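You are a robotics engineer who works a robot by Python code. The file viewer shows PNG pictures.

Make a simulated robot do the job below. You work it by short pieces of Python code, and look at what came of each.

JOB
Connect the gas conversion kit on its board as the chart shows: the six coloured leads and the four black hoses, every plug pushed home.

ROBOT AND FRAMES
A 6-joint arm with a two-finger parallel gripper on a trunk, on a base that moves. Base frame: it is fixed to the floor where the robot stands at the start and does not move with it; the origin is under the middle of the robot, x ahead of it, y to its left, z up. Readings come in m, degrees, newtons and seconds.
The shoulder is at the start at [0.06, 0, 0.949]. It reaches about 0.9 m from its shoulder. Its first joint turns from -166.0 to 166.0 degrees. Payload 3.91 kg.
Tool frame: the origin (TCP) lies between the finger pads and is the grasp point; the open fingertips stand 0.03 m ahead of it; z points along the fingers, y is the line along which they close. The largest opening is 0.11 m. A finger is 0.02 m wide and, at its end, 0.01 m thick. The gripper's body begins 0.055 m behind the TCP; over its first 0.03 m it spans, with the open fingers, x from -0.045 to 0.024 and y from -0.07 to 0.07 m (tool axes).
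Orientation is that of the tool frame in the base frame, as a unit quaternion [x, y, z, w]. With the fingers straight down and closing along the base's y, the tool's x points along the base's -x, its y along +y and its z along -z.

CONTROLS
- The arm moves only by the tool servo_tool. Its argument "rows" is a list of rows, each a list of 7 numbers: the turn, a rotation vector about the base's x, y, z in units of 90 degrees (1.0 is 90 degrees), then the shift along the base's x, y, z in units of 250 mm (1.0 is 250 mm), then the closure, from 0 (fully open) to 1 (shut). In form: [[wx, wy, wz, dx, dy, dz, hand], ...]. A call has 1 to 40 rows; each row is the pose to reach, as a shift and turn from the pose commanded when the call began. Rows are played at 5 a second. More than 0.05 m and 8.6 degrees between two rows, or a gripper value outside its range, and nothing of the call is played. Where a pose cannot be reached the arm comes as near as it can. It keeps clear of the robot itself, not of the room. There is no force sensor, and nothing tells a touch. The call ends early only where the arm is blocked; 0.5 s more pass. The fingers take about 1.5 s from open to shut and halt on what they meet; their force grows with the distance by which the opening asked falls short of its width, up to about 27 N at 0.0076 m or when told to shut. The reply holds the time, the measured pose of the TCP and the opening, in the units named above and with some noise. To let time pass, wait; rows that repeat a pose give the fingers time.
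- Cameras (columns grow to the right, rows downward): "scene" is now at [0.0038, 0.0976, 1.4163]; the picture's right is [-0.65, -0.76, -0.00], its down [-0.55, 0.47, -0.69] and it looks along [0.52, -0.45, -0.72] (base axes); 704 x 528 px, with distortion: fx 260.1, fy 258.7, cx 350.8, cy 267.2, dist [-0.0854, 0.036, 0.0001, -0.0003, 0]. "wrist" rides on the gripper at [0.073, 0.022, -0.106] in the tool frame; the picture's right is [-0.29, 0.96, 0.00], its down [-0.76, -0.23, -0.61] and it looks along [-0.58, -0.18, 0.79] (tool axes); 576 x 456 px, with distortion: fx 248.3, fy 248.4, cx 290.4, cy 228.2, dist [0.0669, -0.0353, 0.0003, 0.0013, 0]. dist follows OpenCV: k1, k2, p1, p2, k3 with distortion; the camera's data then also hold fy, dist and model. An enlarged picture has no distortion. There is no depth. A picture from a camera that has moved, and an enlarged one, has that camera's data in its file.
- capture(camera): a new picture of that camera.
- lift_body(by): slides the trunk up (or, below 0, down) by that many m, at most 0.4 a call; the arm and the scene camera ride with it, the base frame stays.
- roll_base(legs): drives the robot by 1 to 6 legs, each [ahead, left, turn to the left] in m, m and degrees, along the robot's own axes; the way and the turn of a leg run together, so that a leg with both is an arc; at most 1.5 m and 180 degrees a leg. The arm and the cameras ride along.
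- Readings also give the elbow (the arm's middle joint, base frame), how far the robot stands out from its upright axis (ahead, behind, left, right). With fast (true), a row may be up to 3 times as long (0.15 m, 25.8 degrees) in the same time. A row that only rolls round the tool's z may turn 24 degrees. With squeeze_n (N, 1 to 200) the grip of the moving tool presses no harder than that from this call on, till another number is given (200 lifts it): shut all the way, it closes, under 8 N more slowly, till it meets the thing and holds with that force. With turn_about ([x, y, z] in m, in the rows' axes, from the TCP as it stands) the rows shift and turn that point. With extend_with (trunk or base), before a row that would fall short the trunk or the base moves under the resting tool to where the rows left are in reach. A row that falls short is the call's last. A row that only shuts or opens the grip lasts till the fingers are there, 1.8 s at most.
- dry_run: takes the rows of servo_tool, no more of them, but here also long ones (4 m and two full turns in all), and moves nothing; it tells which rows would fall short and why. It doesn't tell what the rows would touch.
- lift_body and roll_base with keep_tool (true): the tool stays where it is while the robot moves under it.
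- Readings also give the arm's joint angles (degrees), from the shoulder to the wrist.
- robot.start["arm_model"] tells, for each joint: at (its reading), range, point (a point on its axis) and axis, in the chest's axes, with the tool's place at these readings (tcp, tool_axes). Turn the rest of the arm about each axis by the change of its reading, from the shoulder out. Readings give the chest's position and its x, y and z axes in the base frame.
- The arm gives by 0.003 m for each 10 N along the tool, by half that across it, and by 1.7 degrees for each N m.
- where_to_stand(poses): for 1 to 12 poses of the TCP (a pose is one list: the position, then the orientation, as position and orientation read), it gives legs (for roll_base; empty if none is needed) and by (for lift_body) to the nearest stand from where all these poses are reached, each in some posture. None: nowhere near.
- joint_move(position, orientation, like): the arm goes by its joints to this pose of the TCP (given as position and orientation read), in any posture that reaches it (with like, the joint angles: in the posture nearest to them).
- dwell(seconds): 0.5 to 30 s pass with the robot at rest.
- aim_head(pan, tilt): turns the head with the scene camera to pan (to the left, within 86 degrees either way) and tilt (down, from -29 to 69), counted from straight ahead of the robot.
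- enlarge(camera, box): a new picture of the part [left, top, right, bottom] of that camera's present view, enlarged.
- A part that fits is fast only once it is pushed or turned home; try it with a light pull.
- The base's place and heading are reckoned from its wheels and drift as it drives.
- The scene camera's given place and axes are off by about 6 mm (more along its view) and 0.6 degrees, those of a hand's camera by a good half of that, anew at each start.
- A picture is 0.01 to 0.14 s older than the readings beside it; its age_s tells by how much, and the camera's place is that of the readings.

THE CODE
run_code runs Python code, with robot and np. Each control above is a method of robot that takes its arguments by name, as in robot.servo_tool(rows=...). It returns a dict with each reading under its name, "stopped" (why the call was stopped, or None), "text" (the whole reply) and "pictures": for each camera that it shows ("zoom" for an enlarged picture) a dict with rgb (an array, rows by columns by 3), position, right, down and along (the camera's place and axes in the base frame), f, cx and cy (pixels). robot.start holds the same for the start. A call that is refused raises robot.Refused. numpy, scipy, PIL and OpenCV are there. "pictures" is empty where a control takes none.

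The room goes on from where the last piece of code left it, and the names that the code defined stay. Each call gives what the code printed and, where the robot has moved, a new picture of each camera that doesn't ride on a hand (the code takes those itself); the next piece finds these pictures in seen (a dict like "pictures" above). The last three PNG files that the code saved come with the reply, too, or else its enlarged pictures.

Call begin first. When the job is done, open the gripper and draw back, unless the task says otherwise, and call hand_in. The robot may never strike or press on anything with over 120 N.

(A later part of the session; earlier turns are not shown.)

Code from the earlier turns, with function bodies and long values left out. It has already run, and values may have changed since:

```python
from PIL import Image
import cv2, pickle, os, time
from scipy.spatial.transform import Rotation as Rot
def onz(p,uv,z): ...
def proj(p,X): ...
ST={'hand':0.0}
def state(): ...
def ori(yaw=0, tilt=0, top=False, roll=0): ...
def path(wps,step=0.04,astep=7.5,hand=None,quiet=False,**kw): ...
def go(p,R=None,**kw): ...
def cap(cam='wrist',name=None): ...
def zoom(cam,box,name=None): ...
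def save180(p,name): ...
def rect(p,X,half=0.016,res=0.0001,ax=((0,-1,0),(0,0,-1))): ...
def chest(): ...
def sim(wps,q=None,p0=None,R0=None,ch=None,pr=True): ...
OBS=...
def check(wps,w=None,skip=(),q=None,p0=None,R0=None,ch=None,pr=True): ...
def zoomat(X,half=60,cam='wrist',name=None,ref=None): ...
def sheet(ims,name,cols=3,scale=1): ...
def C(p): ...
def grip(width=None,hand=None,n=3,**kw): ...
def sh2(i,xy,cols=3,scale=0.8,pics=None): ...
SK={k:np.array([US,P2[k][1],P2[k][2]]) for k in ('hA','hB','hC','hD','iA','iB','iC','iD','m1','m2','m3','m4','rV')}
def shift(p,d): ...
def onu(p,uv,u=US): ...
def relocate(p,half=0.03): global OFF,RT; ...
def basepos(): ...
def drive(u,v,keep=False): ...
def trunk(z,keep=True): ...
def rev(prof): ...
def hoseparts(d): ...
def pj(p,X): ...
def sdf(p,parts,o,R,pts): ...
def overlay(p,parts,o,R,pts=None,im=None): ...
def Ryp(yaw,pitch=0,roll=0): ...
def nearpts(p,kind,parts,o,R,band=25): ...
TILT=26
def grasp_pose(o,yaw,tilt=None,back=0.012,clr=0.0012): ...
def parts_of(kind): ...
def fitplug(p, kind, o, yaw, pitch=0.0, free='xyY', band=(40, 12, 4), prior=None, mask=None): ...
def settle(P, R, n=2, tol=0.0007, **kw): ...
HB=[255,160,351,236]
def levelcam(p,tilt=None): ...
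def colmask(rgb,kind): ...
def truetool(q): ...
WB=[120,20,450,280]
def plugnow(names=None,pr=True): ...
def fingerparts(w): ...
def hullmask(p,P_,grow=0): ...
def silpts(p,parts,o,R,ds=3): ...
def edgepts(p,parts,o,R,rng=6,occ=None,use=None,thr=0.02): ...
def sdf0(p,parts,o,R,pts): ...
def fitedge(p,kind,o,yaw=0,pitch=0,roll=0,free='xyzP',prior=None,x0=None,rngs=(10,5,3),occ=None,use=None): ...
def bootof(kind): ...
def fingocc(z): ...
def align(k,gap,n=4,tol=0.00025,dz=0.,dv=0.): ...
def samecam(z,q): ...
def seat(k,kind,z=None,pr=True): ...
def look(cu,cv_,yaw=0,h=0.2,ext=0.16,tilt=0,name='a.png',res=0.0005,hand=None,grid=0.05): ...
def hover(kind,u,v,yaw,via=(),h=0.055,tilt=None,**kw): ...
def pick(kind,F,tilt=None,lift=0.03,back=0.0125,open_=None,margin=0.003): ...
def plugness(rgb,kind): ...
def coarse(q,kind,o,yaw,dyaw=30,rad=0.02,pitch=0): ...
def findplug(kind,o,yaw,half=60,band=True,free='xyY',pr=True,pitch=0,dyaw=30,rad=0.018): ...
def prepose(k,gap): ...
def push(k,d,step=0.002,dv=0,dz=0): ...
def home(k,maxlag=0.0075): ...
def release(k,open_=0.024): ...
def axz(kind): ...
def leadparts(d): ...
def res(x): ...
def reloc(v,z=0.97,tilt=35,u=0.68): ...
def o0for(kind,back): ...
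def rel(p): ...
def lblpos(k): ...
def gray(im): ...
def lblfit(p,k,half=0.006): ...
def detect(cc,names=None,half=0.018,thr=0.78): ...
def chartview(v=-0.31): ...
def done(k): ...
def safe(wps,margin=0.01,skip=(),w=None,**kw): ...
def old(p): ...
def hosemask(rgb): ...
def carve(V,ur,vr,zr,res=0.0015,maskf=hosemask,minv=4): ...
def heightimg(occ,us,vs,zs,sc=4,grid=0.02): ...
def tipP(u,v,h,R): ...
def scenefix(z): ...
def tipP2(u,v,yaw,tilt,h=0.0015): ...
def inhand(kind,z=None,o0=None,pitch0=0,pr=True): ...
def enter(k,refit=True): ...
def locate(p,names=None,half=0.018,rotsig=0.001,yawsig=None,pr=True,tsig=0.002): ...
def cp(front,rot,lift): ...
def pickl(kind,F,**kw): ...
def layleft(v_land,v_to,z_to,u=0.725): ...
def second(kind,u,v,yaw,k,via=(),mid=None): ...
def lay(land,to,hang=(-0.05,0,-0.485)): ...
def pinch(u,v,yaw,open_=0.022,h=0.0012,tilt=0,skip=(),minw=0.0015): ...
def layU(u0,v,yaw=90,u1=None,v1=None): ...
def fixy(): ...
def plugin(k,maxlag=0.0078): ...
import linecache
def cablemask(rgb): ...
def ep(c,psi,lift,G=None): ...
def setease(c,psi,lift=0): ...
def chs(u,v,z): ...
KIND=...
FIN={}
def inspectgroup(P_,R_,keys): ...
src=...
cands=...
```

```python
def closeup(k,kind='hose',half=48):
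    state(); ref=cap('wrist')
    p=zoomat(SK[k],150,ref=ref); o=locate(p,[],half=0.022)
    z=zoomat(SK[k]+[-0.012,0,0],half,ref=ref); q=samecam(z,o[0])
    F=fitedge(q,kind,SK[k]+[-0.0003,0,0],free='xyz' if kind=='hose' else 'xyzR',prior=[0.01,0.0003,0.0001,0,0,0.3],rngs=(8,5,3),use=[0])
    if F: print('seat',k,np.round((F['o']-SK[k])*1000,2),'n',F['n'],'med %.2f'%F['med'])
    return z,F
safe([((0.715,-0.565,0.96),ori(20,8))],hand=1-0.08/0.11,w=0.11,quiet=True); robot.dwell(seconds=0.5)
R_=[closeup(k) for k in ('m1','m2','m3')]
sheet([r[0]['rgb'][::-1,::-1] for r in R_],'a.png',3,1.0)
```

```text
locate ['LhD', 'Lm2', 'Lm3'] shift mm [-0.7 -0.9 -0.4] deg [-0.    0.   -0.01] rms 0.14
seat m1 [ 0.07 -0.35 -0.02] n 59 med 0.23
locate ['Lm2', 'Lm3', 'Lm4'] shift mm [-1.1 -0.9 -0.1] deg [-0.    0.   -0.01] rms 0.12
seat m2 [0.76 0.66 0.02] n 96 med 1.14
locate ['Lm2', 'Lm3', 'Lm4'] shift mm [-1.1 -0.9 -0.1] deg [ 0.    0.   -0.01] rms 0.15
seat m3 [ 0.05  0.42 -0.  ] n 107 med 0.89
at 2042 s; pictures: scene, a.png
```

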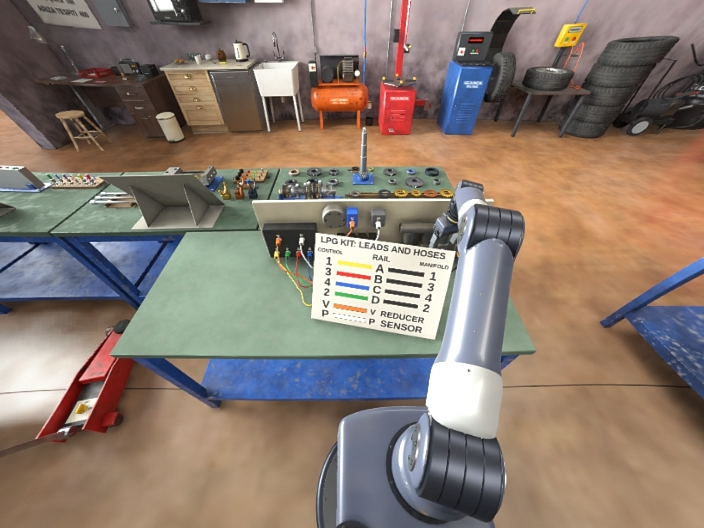

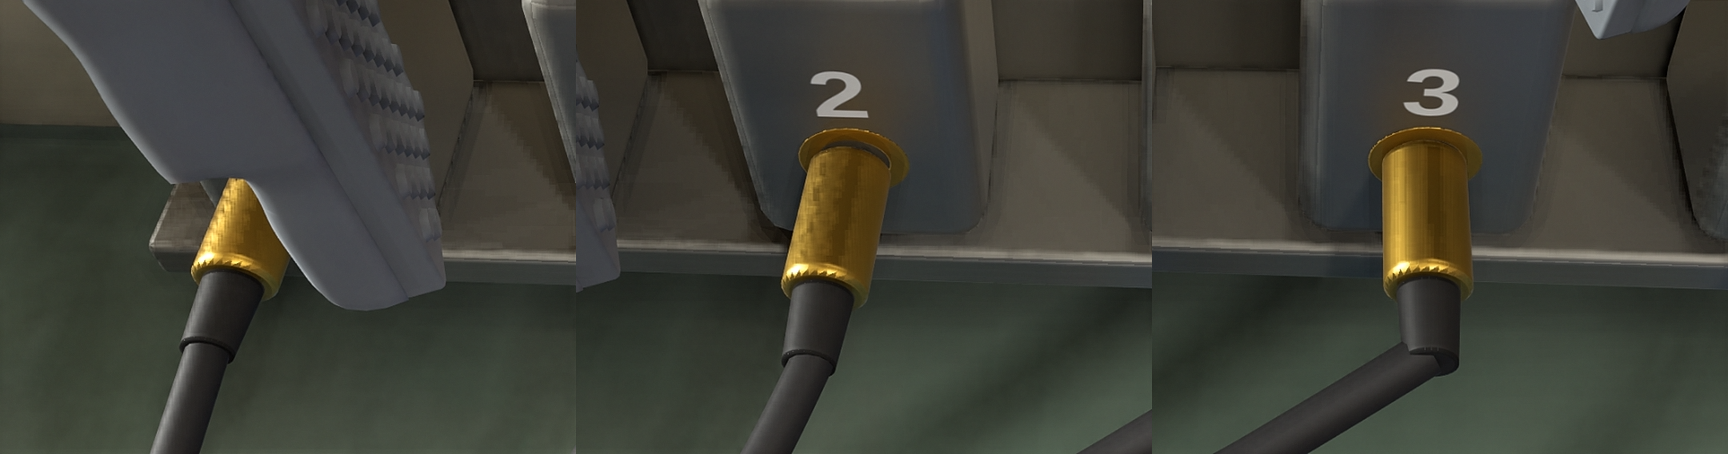

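```python
for k in ('board','man'): print(k,OBS[k][0]-OBS[k][2],OBS[k][0]+OBS[k][2])
safe([((0.70,-0.58,1.04),ori(0,0))],quiet=True,hand=0.6)
cands=[((0.715,-0.57,1.0),ori(-110,0)),((0.725,-0.58,1.0),ori(-100,0)),((0.735,-0.56,1.0),ori(-90,0)),((0.71,-0.56,0.99),ori(-120,0))]
for c_ in cands:
    print('cam',c_[0]+c_[1]@np.array([0.073,0.022,-0.106])); check([((0.69,-0.59,1.06),ori(-60,0)),c_],w=0.044)
```

```text
board [ 0.818 -0.745  0.79 ] [0.84  0.122 1.06 ]
man [ 0.772 -0.72   0.8  ] [ 0.82 -0.42  0.98]
cam [ 0.7606 -0.5089  1.106 ]
sim ok maxerr 0.0000 min [ 16.  64.   0.  21.  -0.  87. -18.] max [19. 71.  0. 25.  0. 91. 94.] end [16. 71.  0. 21.  0. 87. 94.] maxstep 4.0
  clear mm [('fing-man', 24), ('body-board', 27), ('cam-board', 37), ('fing-board', 61)]
cam [ 0.7593 -0.5119  1.106 ]
sim ok maxerr 0.0000 min [ 17.  64.   0.  13.  -0.  89. -18.] max [19. 76.  0. 25.  0. 92. 83.] end [17. 76.  0. 13.  0. 92. 83.] maxstep 4.0
  clear mm [('fing-man', 14), ('body-board', 18), ('cam-board', 40), ('fing-board', 52)]
cam [ 0.757 -0.487  1.106]
sim ok maxerr 0.0000 min [ 15.  64.   0.   9.  -0.  89. -18.] max [19. 78.  0. 25.  0. 93. 75.] end [15. 78.  0.  9.  0. 93. 75.] maxstep 4.0
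  clear mm [('fing-man', 5), ('body-board', 11), ('fing-board', 43), ('cam-board', 45)]
cam [ 0.7656 -0.5078  1.096 ]
sim ok maxerr 0.0000 min [ 16.  64.   0.  23.  -0.  84. -18.] max [ 19.  70.   0.  26.   0.  91. 104.] end [ 16.  70.   0.  26.   0.  84. 104.] maxstep 4.0
  clear mm [('cam-board', 25), ('fing-man', 26), ('body-board', 34), ('body-chart', 62)]
at 2043 s; pictures: scene
```

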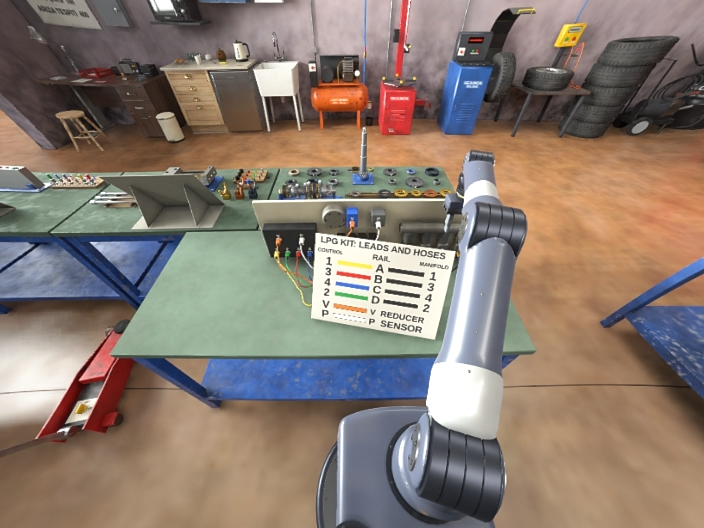

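```python
safe([((0.69,-0.59,1.06),ori(-60,0)),((0.712,-0.57,0.99),ori(-120,0))],w=0.044,step=0.02,astep=6); robot.dwell(seconds=0.5); state()
ref=cap('wrist'); ims=[]; TOPZ={}
for k in ('m1','m2','m3','m4'):
    z=zoomat(SK[k]+[-0.012,0,0],48,ref=ref); TOPZ[k]=z
    im,G=rect(C(z),SK[k]+[-0.014,0,0],(0.016,0.026),0.00008,((0,-1,0),(-1,0,0)))
    ims.append(np.clip((im/255.)**0.75*255,0,255).astype(np.uint8))
sheet(ims,'a.png',4,1.0); save180(ref,'b.png')
```

```text
at [ 0.7139 -0.5712  0.9894] err mm [ 1.9 -1.2 -0.6] deg [-0.04  0.41 -0.02] w 0.0442 q [16.4, 71.8, 0.0, 22.4, 0.0, 86.0, 103.7]
at 2049 s; pictures: scene, a.png, b.png
```

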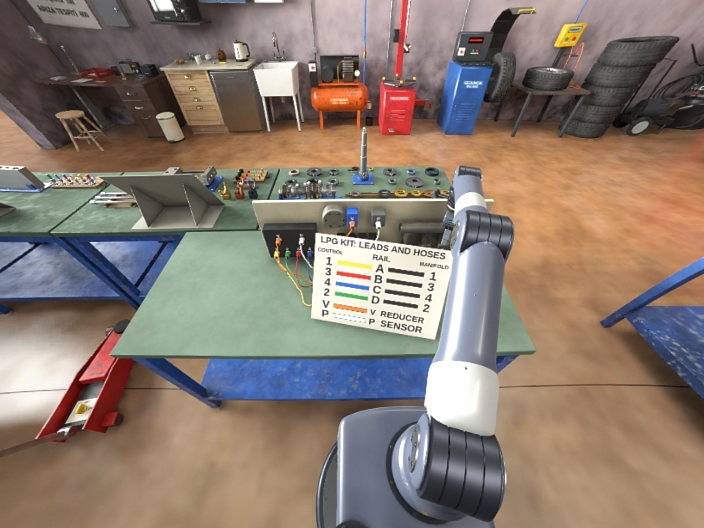

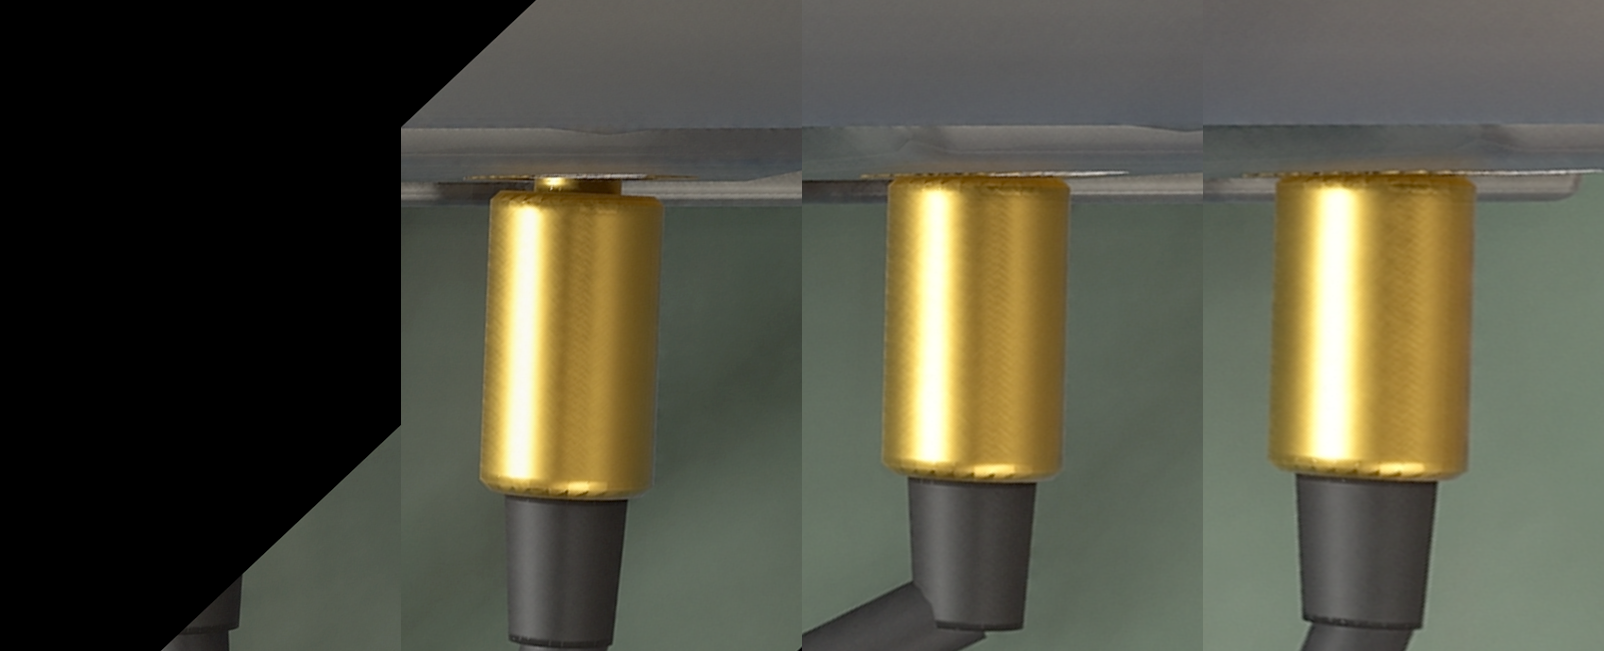

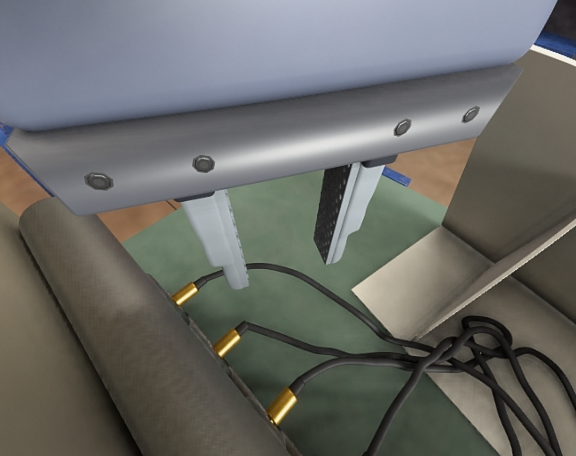

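```python
def gapim(k,ref,lab=True):
    z=zoomat(SK[k]+[-0.012,0,0],48,ref=ref); TOPZ[k]=z
    im,G=rect(C(z),SK[k]+[-0.012,0,0],(0.016,0.02),0.0001,((0,-1,0),(-1,0,0)))
    im=np.clip((im/255.)**0.75*255,0,255).astype(np.uint8).copy()
    cv2.putText(im,k,(5,25),0,0.8,(255,0,255),2); return im
safe([((0.712,-0.49,1.005),ori(-120,0))],w=0.044,step=0.02); robot.dwell(seconds=0.5); state()
ref=cap('wrist'); GI={}
for k in ('m1','m2'): GI[k]=gapim(k,ref)
safe([((0.68,-0.46,1.12),ori(-120,0)),((0.62,-0.42,1.16),ori(-110,0))],w=0.044,quiet=True)
trunk(1.145); drive(0.06,-0.20)
safe([((0.712,-0.17,1.10),ori(-120,0))],w=0.044); robot.dwell(seconds=0.5); state(); ref=cap('wrist')
print('cam',C(ref)['position'])
for k in ('hA','hB','hC','hD','iA','iB','iC','iD','rV','sP'): GI[k]=gapim(k,ref)
sheet([GI[k] for k in ('m1','m2','hA','hB','hC','hD','iA','iB','iC','iD','rV','sP')],'a.png',6,0.9); save180(ref,'b.png')
```

```text
at [ 0.7143 -0.4923  1.006 ] err mm [ 2.3 -2.3  1. ] deg [-0.04  0.41  0.09] w 0.0442 q [9.7, 66.5, 0.0, 30.1, 0.0, 83.6, 110.3]
chest z 1.1436 None [ 0.6216 -0.422   1.1584]
base [ 0.0626 -0.2025  0.0881] None tool [ 0.6713 -0.242   1.1586]
at [ 0.7122 -0.1704  1.0988] err mm [ 0.2 -0.4 -1.2] deg [-0.16  0.01 -0.02] w 0.0442 q [-3.4, 51.4, 0.0, 48.6, -0.2, 80.0, 123.4]
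cam [ 0.7656 -0.1188  1.1988]
at 2059 s; pictures: scene, a.png, b.png
```

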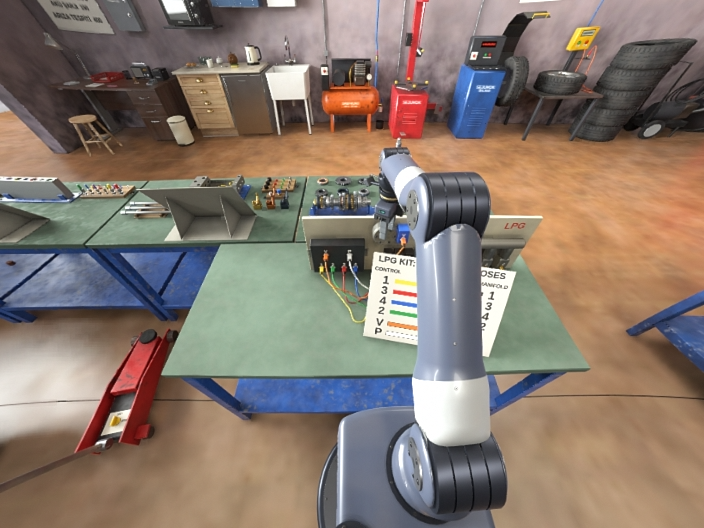

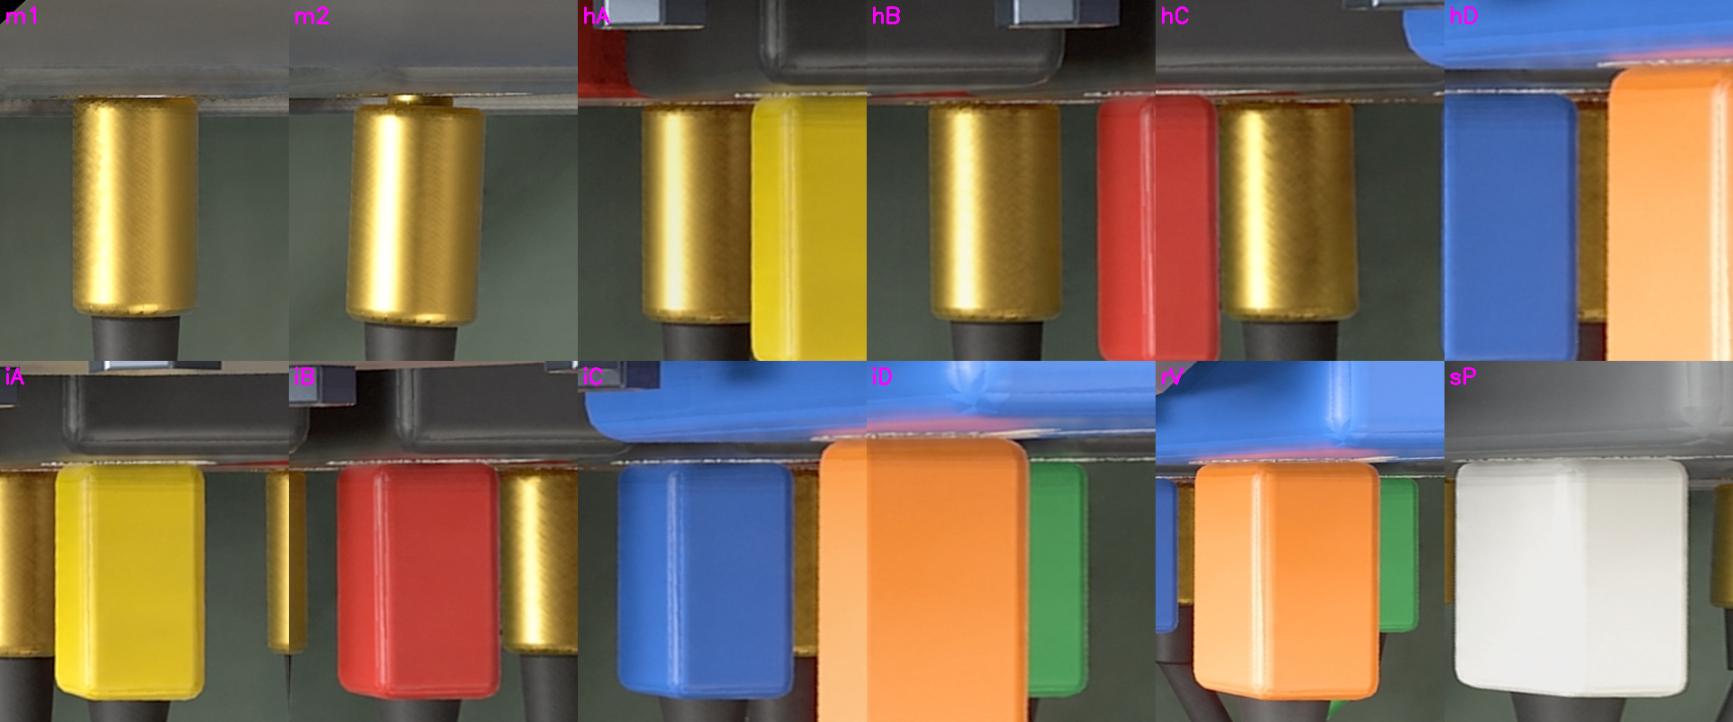

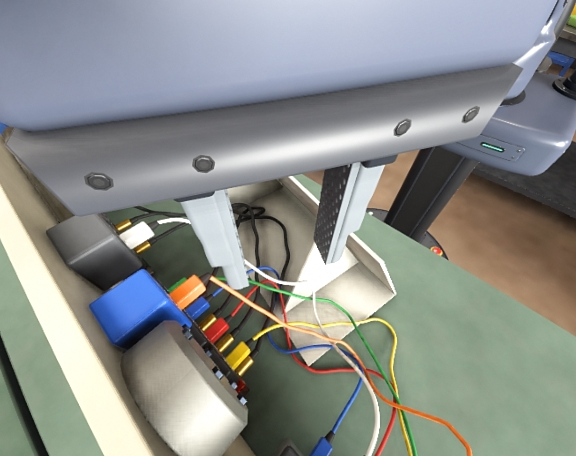

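```python
safe([((0.712,-0.245,1.10),ori(-120,0))],w=0.044,quiet=True); robot.dwell(seconds=0.5); state(); ref=cap('wrist')
GI['hD']=gapim('hD',ref); GI['iD']=gapim('iD',ref)
safe([((0.712,-0.08,1.10),ori(-120,0)),((0.705,0.075,1.04),ori(-120,0))],w=0.044); robot.dwell(seconds=0.5); state(); ref=cap('wrist')
for k in ('c1','c2','c3','c4','cV','cP'): GI[k]=gapim(k,ref)
sheet([GI[k] for k in ('hD','iD','c1','c2','c3','c4','cV','cP')],'a.png',4,1.0); save180(ref,'b.png')
```

```text
at [0.7037 0.0746 1.0411] err mm [-1.3 -0.4  1.1] deg [-0.32  0.03  0.09] w 0.0442 q [-25.7, 65.0, 0.0, 33.1, -0.2, 82.0, 145.6]
at 2065 s; pictures: scene, a.png, b.png
```

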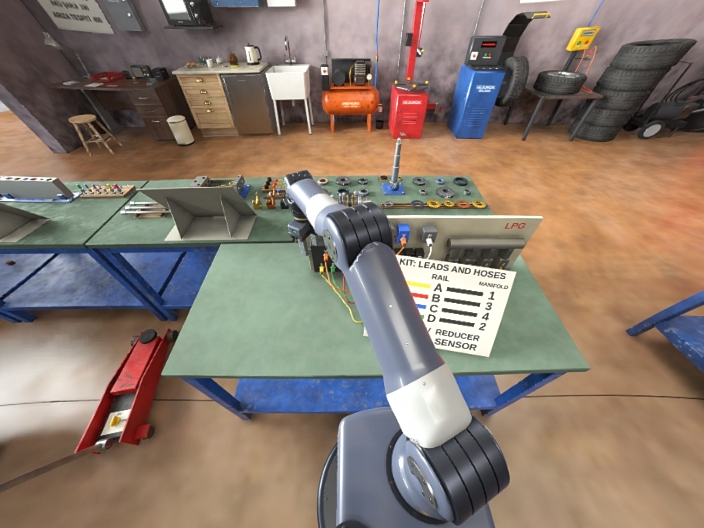

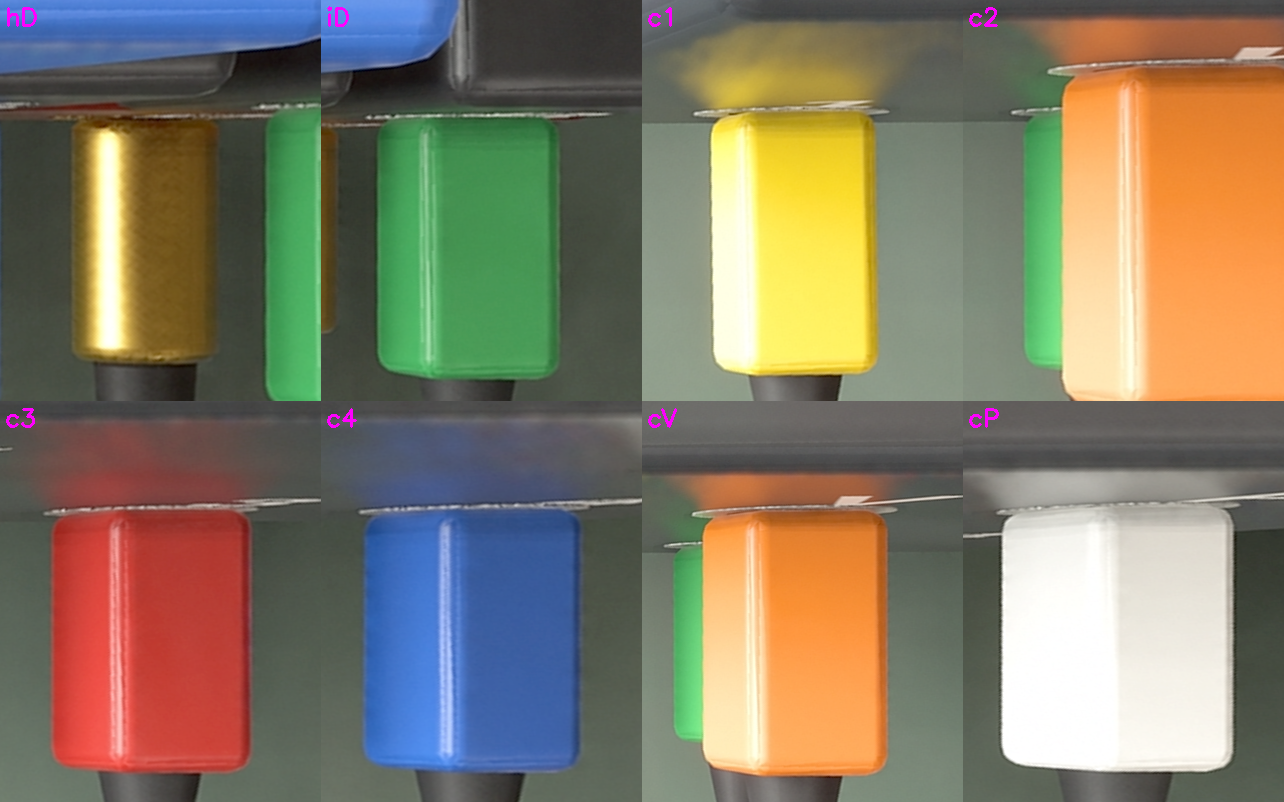

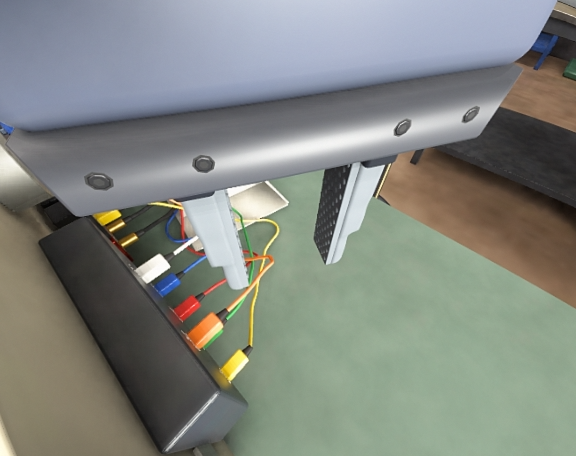

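```python
safe([((0.66,-0.05,1.14),ori(-100,0)),((0.60,-0.20,1.20),ori(-20,10))],quiet=True)
c0,Rc0_=chest(); b=basepos()
o_=np.array([0.0131+0.0145,-0.0009,-0.0262])
def m2pose(roll=0,tilt=TILT,du=-0.0013):
    Rr=Rot.from_euler('x',roll,degrees=True).as_matrix(); R=Rr@ori(0,tilt)
    return SK['m2']+[du,0,0]-R@(ori(0,TILT).T@o_),R
for bv,cz in ((-0.55,1.10),(-0.65,1.10),(-0.72,1.10),(-0.65,1.145)):
    for roll in (0,15):
        ch=chs(0.055,bv,cz); P_,R_=m2pose(roll)
        ok,Q=sim([((0.64,bv,1.15),ori(0,15))],q=[0,35,0,60,0,70,0],p0=np.array([0.6,bv,1.15]),R0=ori(0,15),ch=ch,pr=False)
        print(bv,cz,roll,end=' ')
        check([((0.70,-0.60,1.02),ori(0,20)),(P_+[-0.03,-0.01,0.05],R_),(P_,R_)],w=0.03,skip=[('fing','plug'),('fing','man')],q=Q[-1],p0=np.array([0.64,bv,1.15]),R0=ori(0,15),ch=ch)
sp=C(cap('scene')); print(onz(sp,np.array([(629,333)],float),0.0))
```

```text
-0.55 1.1 0 sim ok maxerr 0.0000 min [-2. 28.  0. 69. -2. 22. -7.] max [ 5. 63.  0. 77.  3. 65.  4.] end [-2. 63.  0. 69. -2. 22.  4.] maxstep 3.0
  clear mm [('cam-chart', -2), ('fore-chart', 10), ('body-man', 11), ('cam-chartgus1', 21)]
-0.55 1.1 15 sim ok maxerr 0.0000 min [ -0.  28.   0.  68.   0.  26. -31.] max [ 5. 64.  0. 77. 36. 65.  0.] end [  4.  64.   0.  68.  36.  26. -30.] maxstep 7.0
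  clear mm [('cam-chart', -1), ('body-man', 11), ('fore-chart', 22), ('wrist-man', 38)]
-0.65 1.1 0 sim ok maxerr 0.0000 min [-13.  28.   0.  65. -13.  25.   0.] max [-0. 64.  0. 75.  0. 65. 23.] end [-13.  64.   0.  65. -13.  25.  23.] maxstep 3.0
  clear mm [('cam-chart', -2), ('fore-chart', 11), ('body-man', 11), ('cam-chartgus1', 21)]
-0.65 1.1 15 sim ok maxerr 0.0000 min [ -7.  28.   0.  68.  -3.  22. -14.] max [-0. 64.  0. 76. 28. 65.  7.] end [ -7.  64.   0.  68.  28.  22. -13.] maxstep 7.0
  clear mm [('cam-chart', -1), ('body-man', 11), ('fore-chart', 27), ('wrist-man', 38)]
-0.72 1.1 0 sim ok maxerr 0.0000 min [-19.  28.   0.  60. -17.  29.   0.] max [-0. 67.  0. 73.  0. 65. 33.] end [-19.  67.   0.  60. -17.  29.  33.] maxstep 3.0
  clear mm [('cam-chart', -2), ('fore-chart', 9), ('body-man', 11), ('cam-chartgus1', 21)]
-0.72 1.1 15 sim ok maxerr 0.0000 min [-14.  28.   0.  64.  -6.  22.   0.] max [-0. 66.  0. 73. 19. 65. 17.] end [-14.  66.   0.  64.  19.  22.   2.] maxstep 6.0
  clear mm [('cam-chart', -1), ('body-man', 11), ('fore-chart', 30), ('wrist-man', 38)]
-0.65 1.145 0 sim ok maxerr 0.0000 min [-13.  31.   0.  64. -15.  21.   0.] max [-0. 70.  0. 77.  0. 58. 25.] end [-13.  70.   0.  64. -15.  22.  25.] maxstep 3.0
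  clear mm [('cam-chart', -2), ('body-man', 11), ('fore-chart', 13), ('cam-chartgus1', 21)]
-0.65 1.145 15 sim ok maxerr 0.0000 min [ -7.  31.   0.  66.  -3.  19. -20.] max [-0. 70.  0. 77. 34. 58.  8.] end [ -7.  70.   0.  66.  33.  19. -18.] maxstep 9.0
  clear mm [('cam-chart', -1), ('body-man', 11), ('fore-chart', 29), ('wrist-man', 38)]
[[ 0.8986 -2.0159  0.    ]]
at 2068 s; pictures: scene
```

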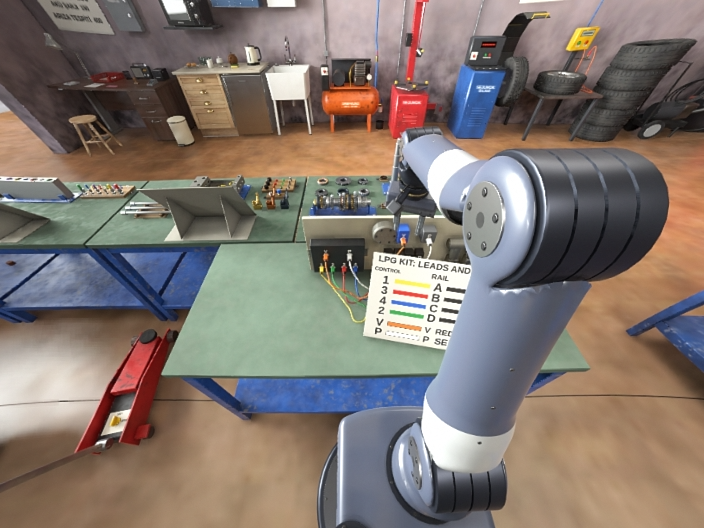

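```python
for bv,cz in ((-0.65,1.10),(-0.72,1.08)):
    for roll in (15,25):
        ch=chs(0.055,bv,cz); P_,R_=m2pose(roll)
        ok,Q=sim([((0.64,-0.68,1.15),ori(0,15))],q=[0,35,0,60,0,70,0],p0=np.array([0.6,bv,1.15]),R0=ori(0,15),ch=ch,pr=False)
        print(bv,cz,roll,end=' ')
        check([((0.69,-0.68,1.0),ori(0,22)),((0.71,-0.64,0.93),R_),(P_-0.045*R_[:,2],R_),(P_,R_)],w=0.03,skip=[('fing','plugm2'),('fing','man')],q=Q[-1],p0=np.array([0.64,-0.68,1.15]),R0=ori(0,15),ch=ch)
```

```text
-0.65 1.1 15 sim ok maxerr 0.0000 min [ -7.  28.   0.  68.   1.  22. -28.] max [ 4. 64.  0. 78. 34. 65. -4.] end [ -7.  64.   0.  68.  28.  22. -13.] maxstep 8.0
  clear mm [('body-man', 11), ('cam-chart', 14), ('fing-plugm3', 27), ('fore-chart', 27)]
-0.65 1.1 25 sim ok maxerr 0.0000 min [ -3.  28.   0.  68.   1.  27. -40.] max [ 8. 65.  0. 78. 52. 65. -4.] end [ -3.  65.   0.  68.  52.  27. -34.] maxstep 7.0
  clear mm [('body-man', 11), ('fing-plugm3', 22), ('cam-chart', 23), ('fing-plugm1', 37)]
-0.72 1.08 15 sim ok maxerr 0.0000 min [-14.  28.   0.  65.  -3.  24. -14.] max [-4. 63.  0. 78. 27. 69.  6.] end [-14.  63.   0.  65.  17.  24.   3.] maxstep 8.0
  clear mm [('body-man', 11), ('cam-chart', 14), ('fing-plugm3', 27), ('fore-chart', 29)]
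-0.72 1.08 25 sim ok maxerr 0.0000 min [-11.  28.   0.  67.  -3.  25. -31.] max [-0. 64.  0. 78. 47. 69.  6.] end [-11.  64.   0.  67.  45.  25. -21.] maxstep 8.0
  clear mm [('body-man', 11), ('fing-plugm3', 22), ('cam-chart', 23), ('fing-plugm1', 37)]
at 2068 s; pictures: none, as the robot has not moved
```

```python
drive(0.05,-0.70); trunk(1.09)
p=reloc(-0.68,z=1.0,tilt=22,u=0.68)
P_,R_=m2pose(23)
grip(0.03,n=4)
safe([((0.71,-0.64,0.93),R_),(P_-0.045*R_[:,2],R_)],w=0.03,step=0.012,astep=4); robot.dwell(seconds=0.5); state()
p=zoom('wrist',WB); x=relocate(p,half=0.024)
z=zoom('wrist',HB)
sheet([p['rgb'][::-1,::-1],z['rgb'][::-1,::-1]],'a.png',2,1.2)
```

```text
base [ 0.0451 -0.7023 -0.1119] None tool [ 0.5859 -0.6949  1.201 ]
chest z 1.0915 None [ 0.5857 -0.6952  1.2022]
locate ['Lm3', 'Lm4'] shift mm [ 0.7 -1.2  0.5] deg [ 0.   -0.   -0.13] rms 0.02
base [ 0.0457 -0.7022 -0.2412]
at [ 0.7266 -0.5559  0.8965] err mm [ 1.2  0.8 -0.4] deg [0.15 0.14 0.04] w 0.0303 q [-7.7, 58.7, 0.0, 71.4, 42.3, 26.0, -21.8]
locate ['Lm1', 'Lm2'] shift mm [-0.  -0.5  0.4] deg [-0. -0. -0.] rms 0.00
at 2083 s; pictures: scene, a.png
```

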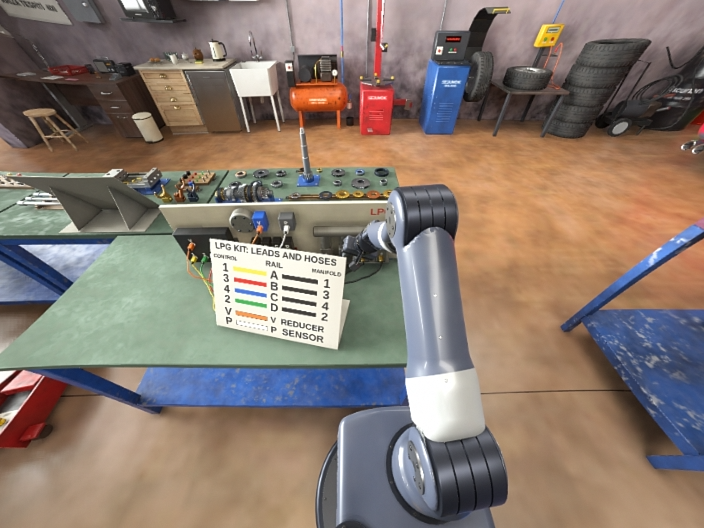

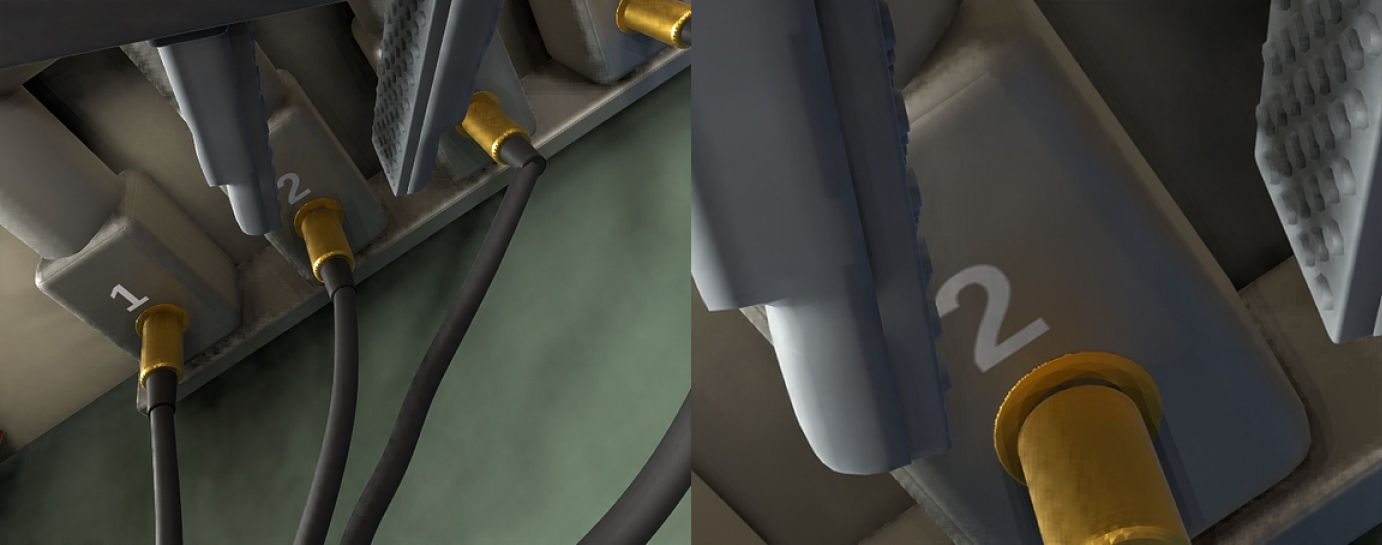

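```python
def toolnow(pr=False):
    state(); p=zoom('wrist',WB); q,x=locate(p,[],pr=pr); P,R=truetool(q); return P,R,p
go(P_-0.015*R_[:,2],R_,step=0.008,quiet=True); grip(0.024,n=2)
P,R,p=toolnow(True); e=(P_-0.015*R_[:,2])-P; print(np.round(e*1000,2),np.round(np.degrees(Rot.from_matrix(R@R_.T).as_rotvec()),2))
go(ST['pc']+e+0.015*R_[:,2],step=0.004,quiet=True)
for i in range(3):
    P,R,p=toolnow(True); e=P_-P; print(np.round(e*1000,2),np.round(np.degrees(Rot.from_matrix(R@R_.T).as_rotvec()),2))
    if np.linalg.norm(e)<0.0008 or i==2: break
    go(ST['pc']+0.8*e,step=0.004,quiet=True)
z0=zoom('wrist',HB)
grip(hand=1.0,n=3); P,R,p=toolnow(True); print(ST['w'],np.round((P-P_)*1000,2)); z1=zoom('wrist',HB)
sheet([z0['rgb'],z1['rgb'],p['rgb']],'a.png',3,1.0)
```

```text
locate ['Lm1'] shift mm [-0.2 -0.  -0.3] deg [-0.  0.  0.] rms 0.02
[-0.71  1.01  0.68] [0.08 0.21 0.05]
locate ['Lm1'] shift mm [-0.   0.5  0.5] deg [ 0. -0.  0.] rms 0.03
[ 1.06 -1.23 -0.71] [ 0.07  0.29 -0.  ]
locate ['Lm1'] shift mm [ 0.  -0.1 -0.1] deg [-0.  0. -0.] rms 0.01
[ 0.15 -0.91 -0.64] [ 0.05  0.27 -0.02]
locate ['Lm1'] shift mm [ 0.4 -0.2  0.5] deg [ 0. -0. -0.] rms 0.03
[-1.53  0.11  0.75] [0.08 0.24 0.02]
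locate ['Lm1'] shift mm [0.1 0.3 0.5] deg [ 0. -0.  0.] rms 0.02
0.012 [ 0.18  0.08 -1.1 ]
at 2091 s; pictures: scene, a.png
```

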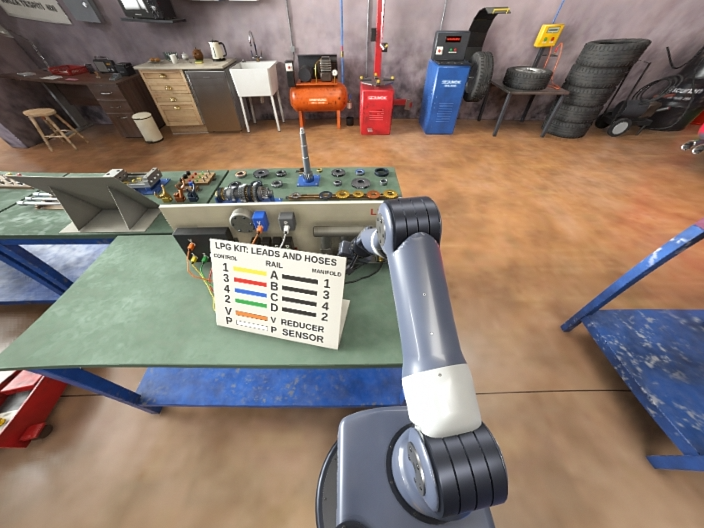

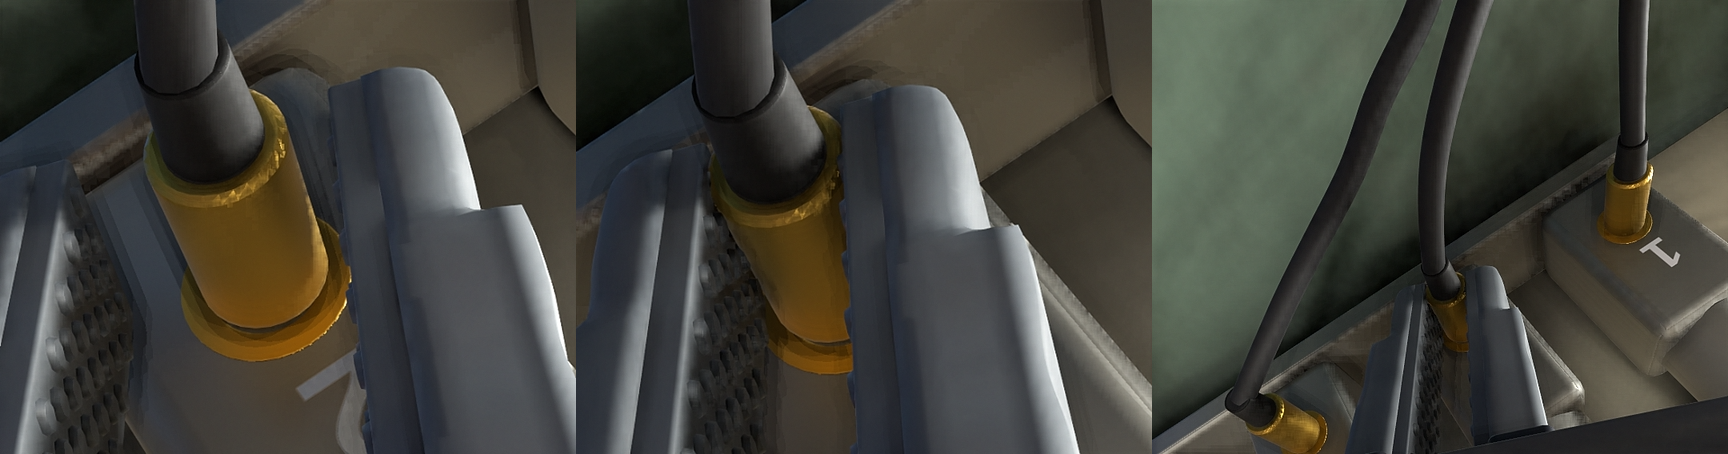

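```python
Pst=P.copy(); adv=0; ims=[z1['rgb'][230:420,130:330]]
for i in range(4):
    go(ST['pc']+[0.0015,0,0],step=0.002,quiet=True); adv+=0.0015
    P,R,p=toolnow(); z=zoom('wrist',HB); ims.append(z['rgb'][230:420,130:330])
    print('adv %.1f moved'%(adv*1000),np.round((P-Pst)*1000,2),'lag %.1f'%((adv-(P-Pst)[0])*1000),ST['w'])
sheet([np.clip((im/255.)**0.6*255,0,255).astype(np.uint8) for im in ims],'a.png',5,1.6); Image.fromarray(z['rgb']).save('b.png')
```

```text
adv 1.5 moved [-0.02 -0.02  0.03] lag 1.5 0.012
adv 3.0 moved [ 0.18  0.13 -0.01] lag 2.8 0.012
adv 4.5 moved [ 1.1   0.4  -0.17] lag 3.4 0.012
adv 6.0 moved [1.84 0.28 0.05] lag 4.2 0.012
at 2095 s; pictures: scene, a.png, b.png
```

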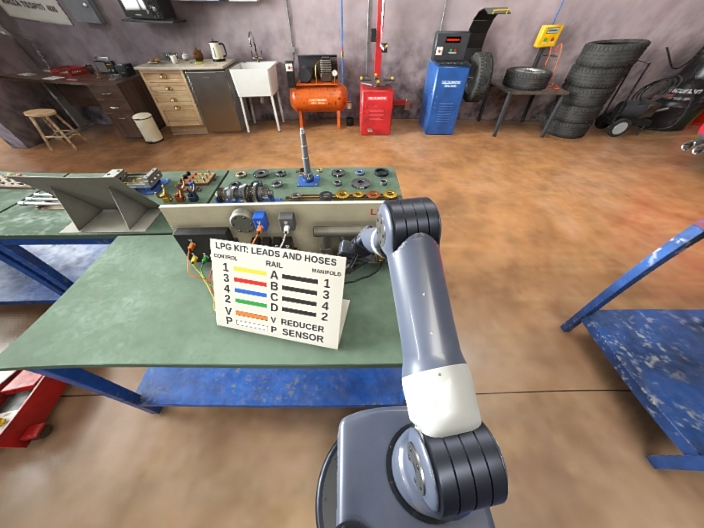

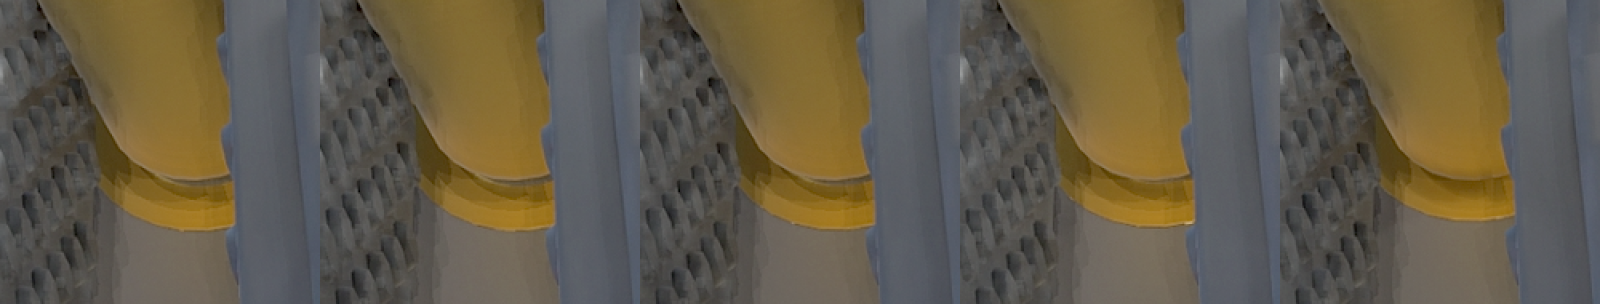

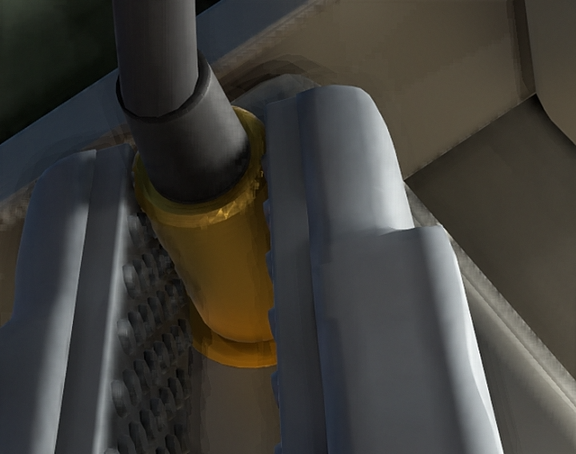

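```python
ims=[z['rgb'][230:420,130:330]]
for i in range(2):
    go(ST['pc']+[0.0015,0,0],step=0.002,quiet=True); adv+=0.0015
    P,R,p=toolnow(); z=zoom('wrist',HB); ims.append(z['rgb'][230:420,130:330]); lag=adv-(P-Pst)[0]
    print('adv %.1f moved'%(adv*1000),np.round((P-Pst)*1000,2),'lag %.1f'%(lag*1000),ST['w'])
go(ST['pc']+[-(lag-0.0005),0,0],step=0.003,quiet=True); P,R,p=toolnow(); print('unloaded',np.round((P-Pst)*1000,2)); ims.append(zoom('wrist',HB)['rgb'][230:420,130:330])
grip(0.024,n=3); z2=zoom('wrist',HB)
Pq,Rq=ST['pc'].copy(),ST['Rc'].copy()
path([(Pq-Rq[:,2]*0.045,Rq)],step=0.012,quiet=True); grip(0.03,n=2); robot.dwell(seconds=2); z3=zoom('wrist',HB)
sheet([np.clip((im/255.)**0.6*255,0,255).astype(np.uint8) for im in ims],'a.png',5,1.6); sheet([z2['rgb'],z3['rgb'][::-1,::-1]],'b.png',2)
```

```text
adv 7.5 moved [1.88 0.24 0.07] lag 5.6 0.012
adv 9.0 moved [1.99 0.16 0.28] lag 7.0 0.012
unloaded [1.72 0.26 0.  ]
at 2103 s; pictures: scene, a.png, b.png
```

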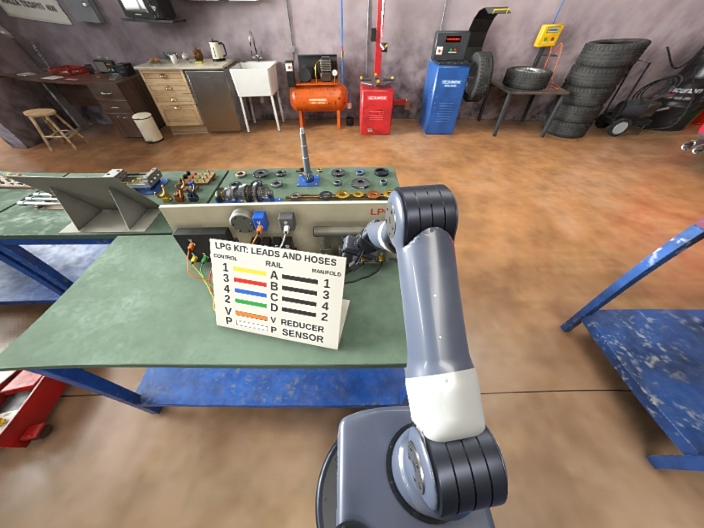

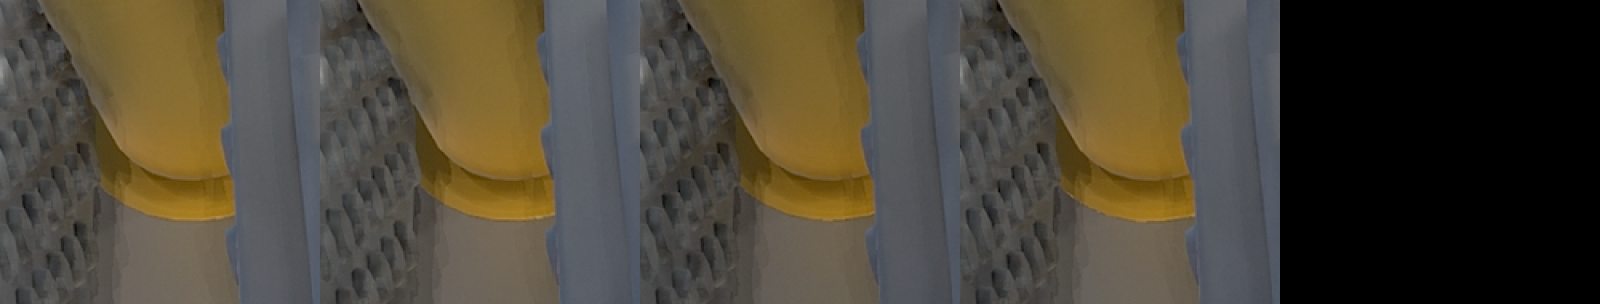

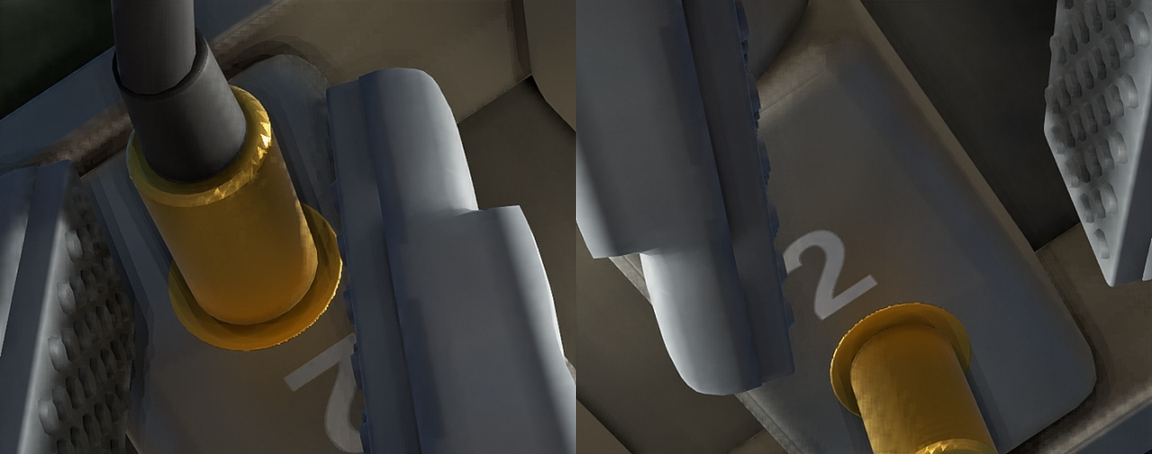

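```python
safe([((0.71,-0.64,0.93),R_),((0.69,-0.68,1.0),ori(0,22)),((0.69,-0.66,1.07),ori(0,5))],w=0.03,step=0.015,astep=5,quiet=True)
grip(0.044,n=2)
safe([((0.69,-0.60,1.08),ori(-60,0)),((0.70,-0.55,1.04),ori(-115,0)),((0.712,-0.50,1.005),ori(-120,0))],w=0.044,step=0.02,astep=6); robot.dwell(seconds=0.5); state()
ref=cap('wrist'); ims=[gapim(k,ref) for k in ('m1','m2','m3','m4')]
robot.dwell(seconds=30); state()
ref=cap('wrist'); ims+=[gapim(k,ref) for k in ('m1','m2','m3','m4')]
sheet(ims,'a.png',4,1.1)
```

```text
at [ 0.7127 -0.4986  1.0047] err mm [ 0.7  1.4 -0.3] deg [-0.23  0.1  -0.15] w 0.044 q [-18.5, 62.2, 0.0, 35.9, -0.2, 81.9, 138.4]
at 2145 s; pictures: scene, a.png
```

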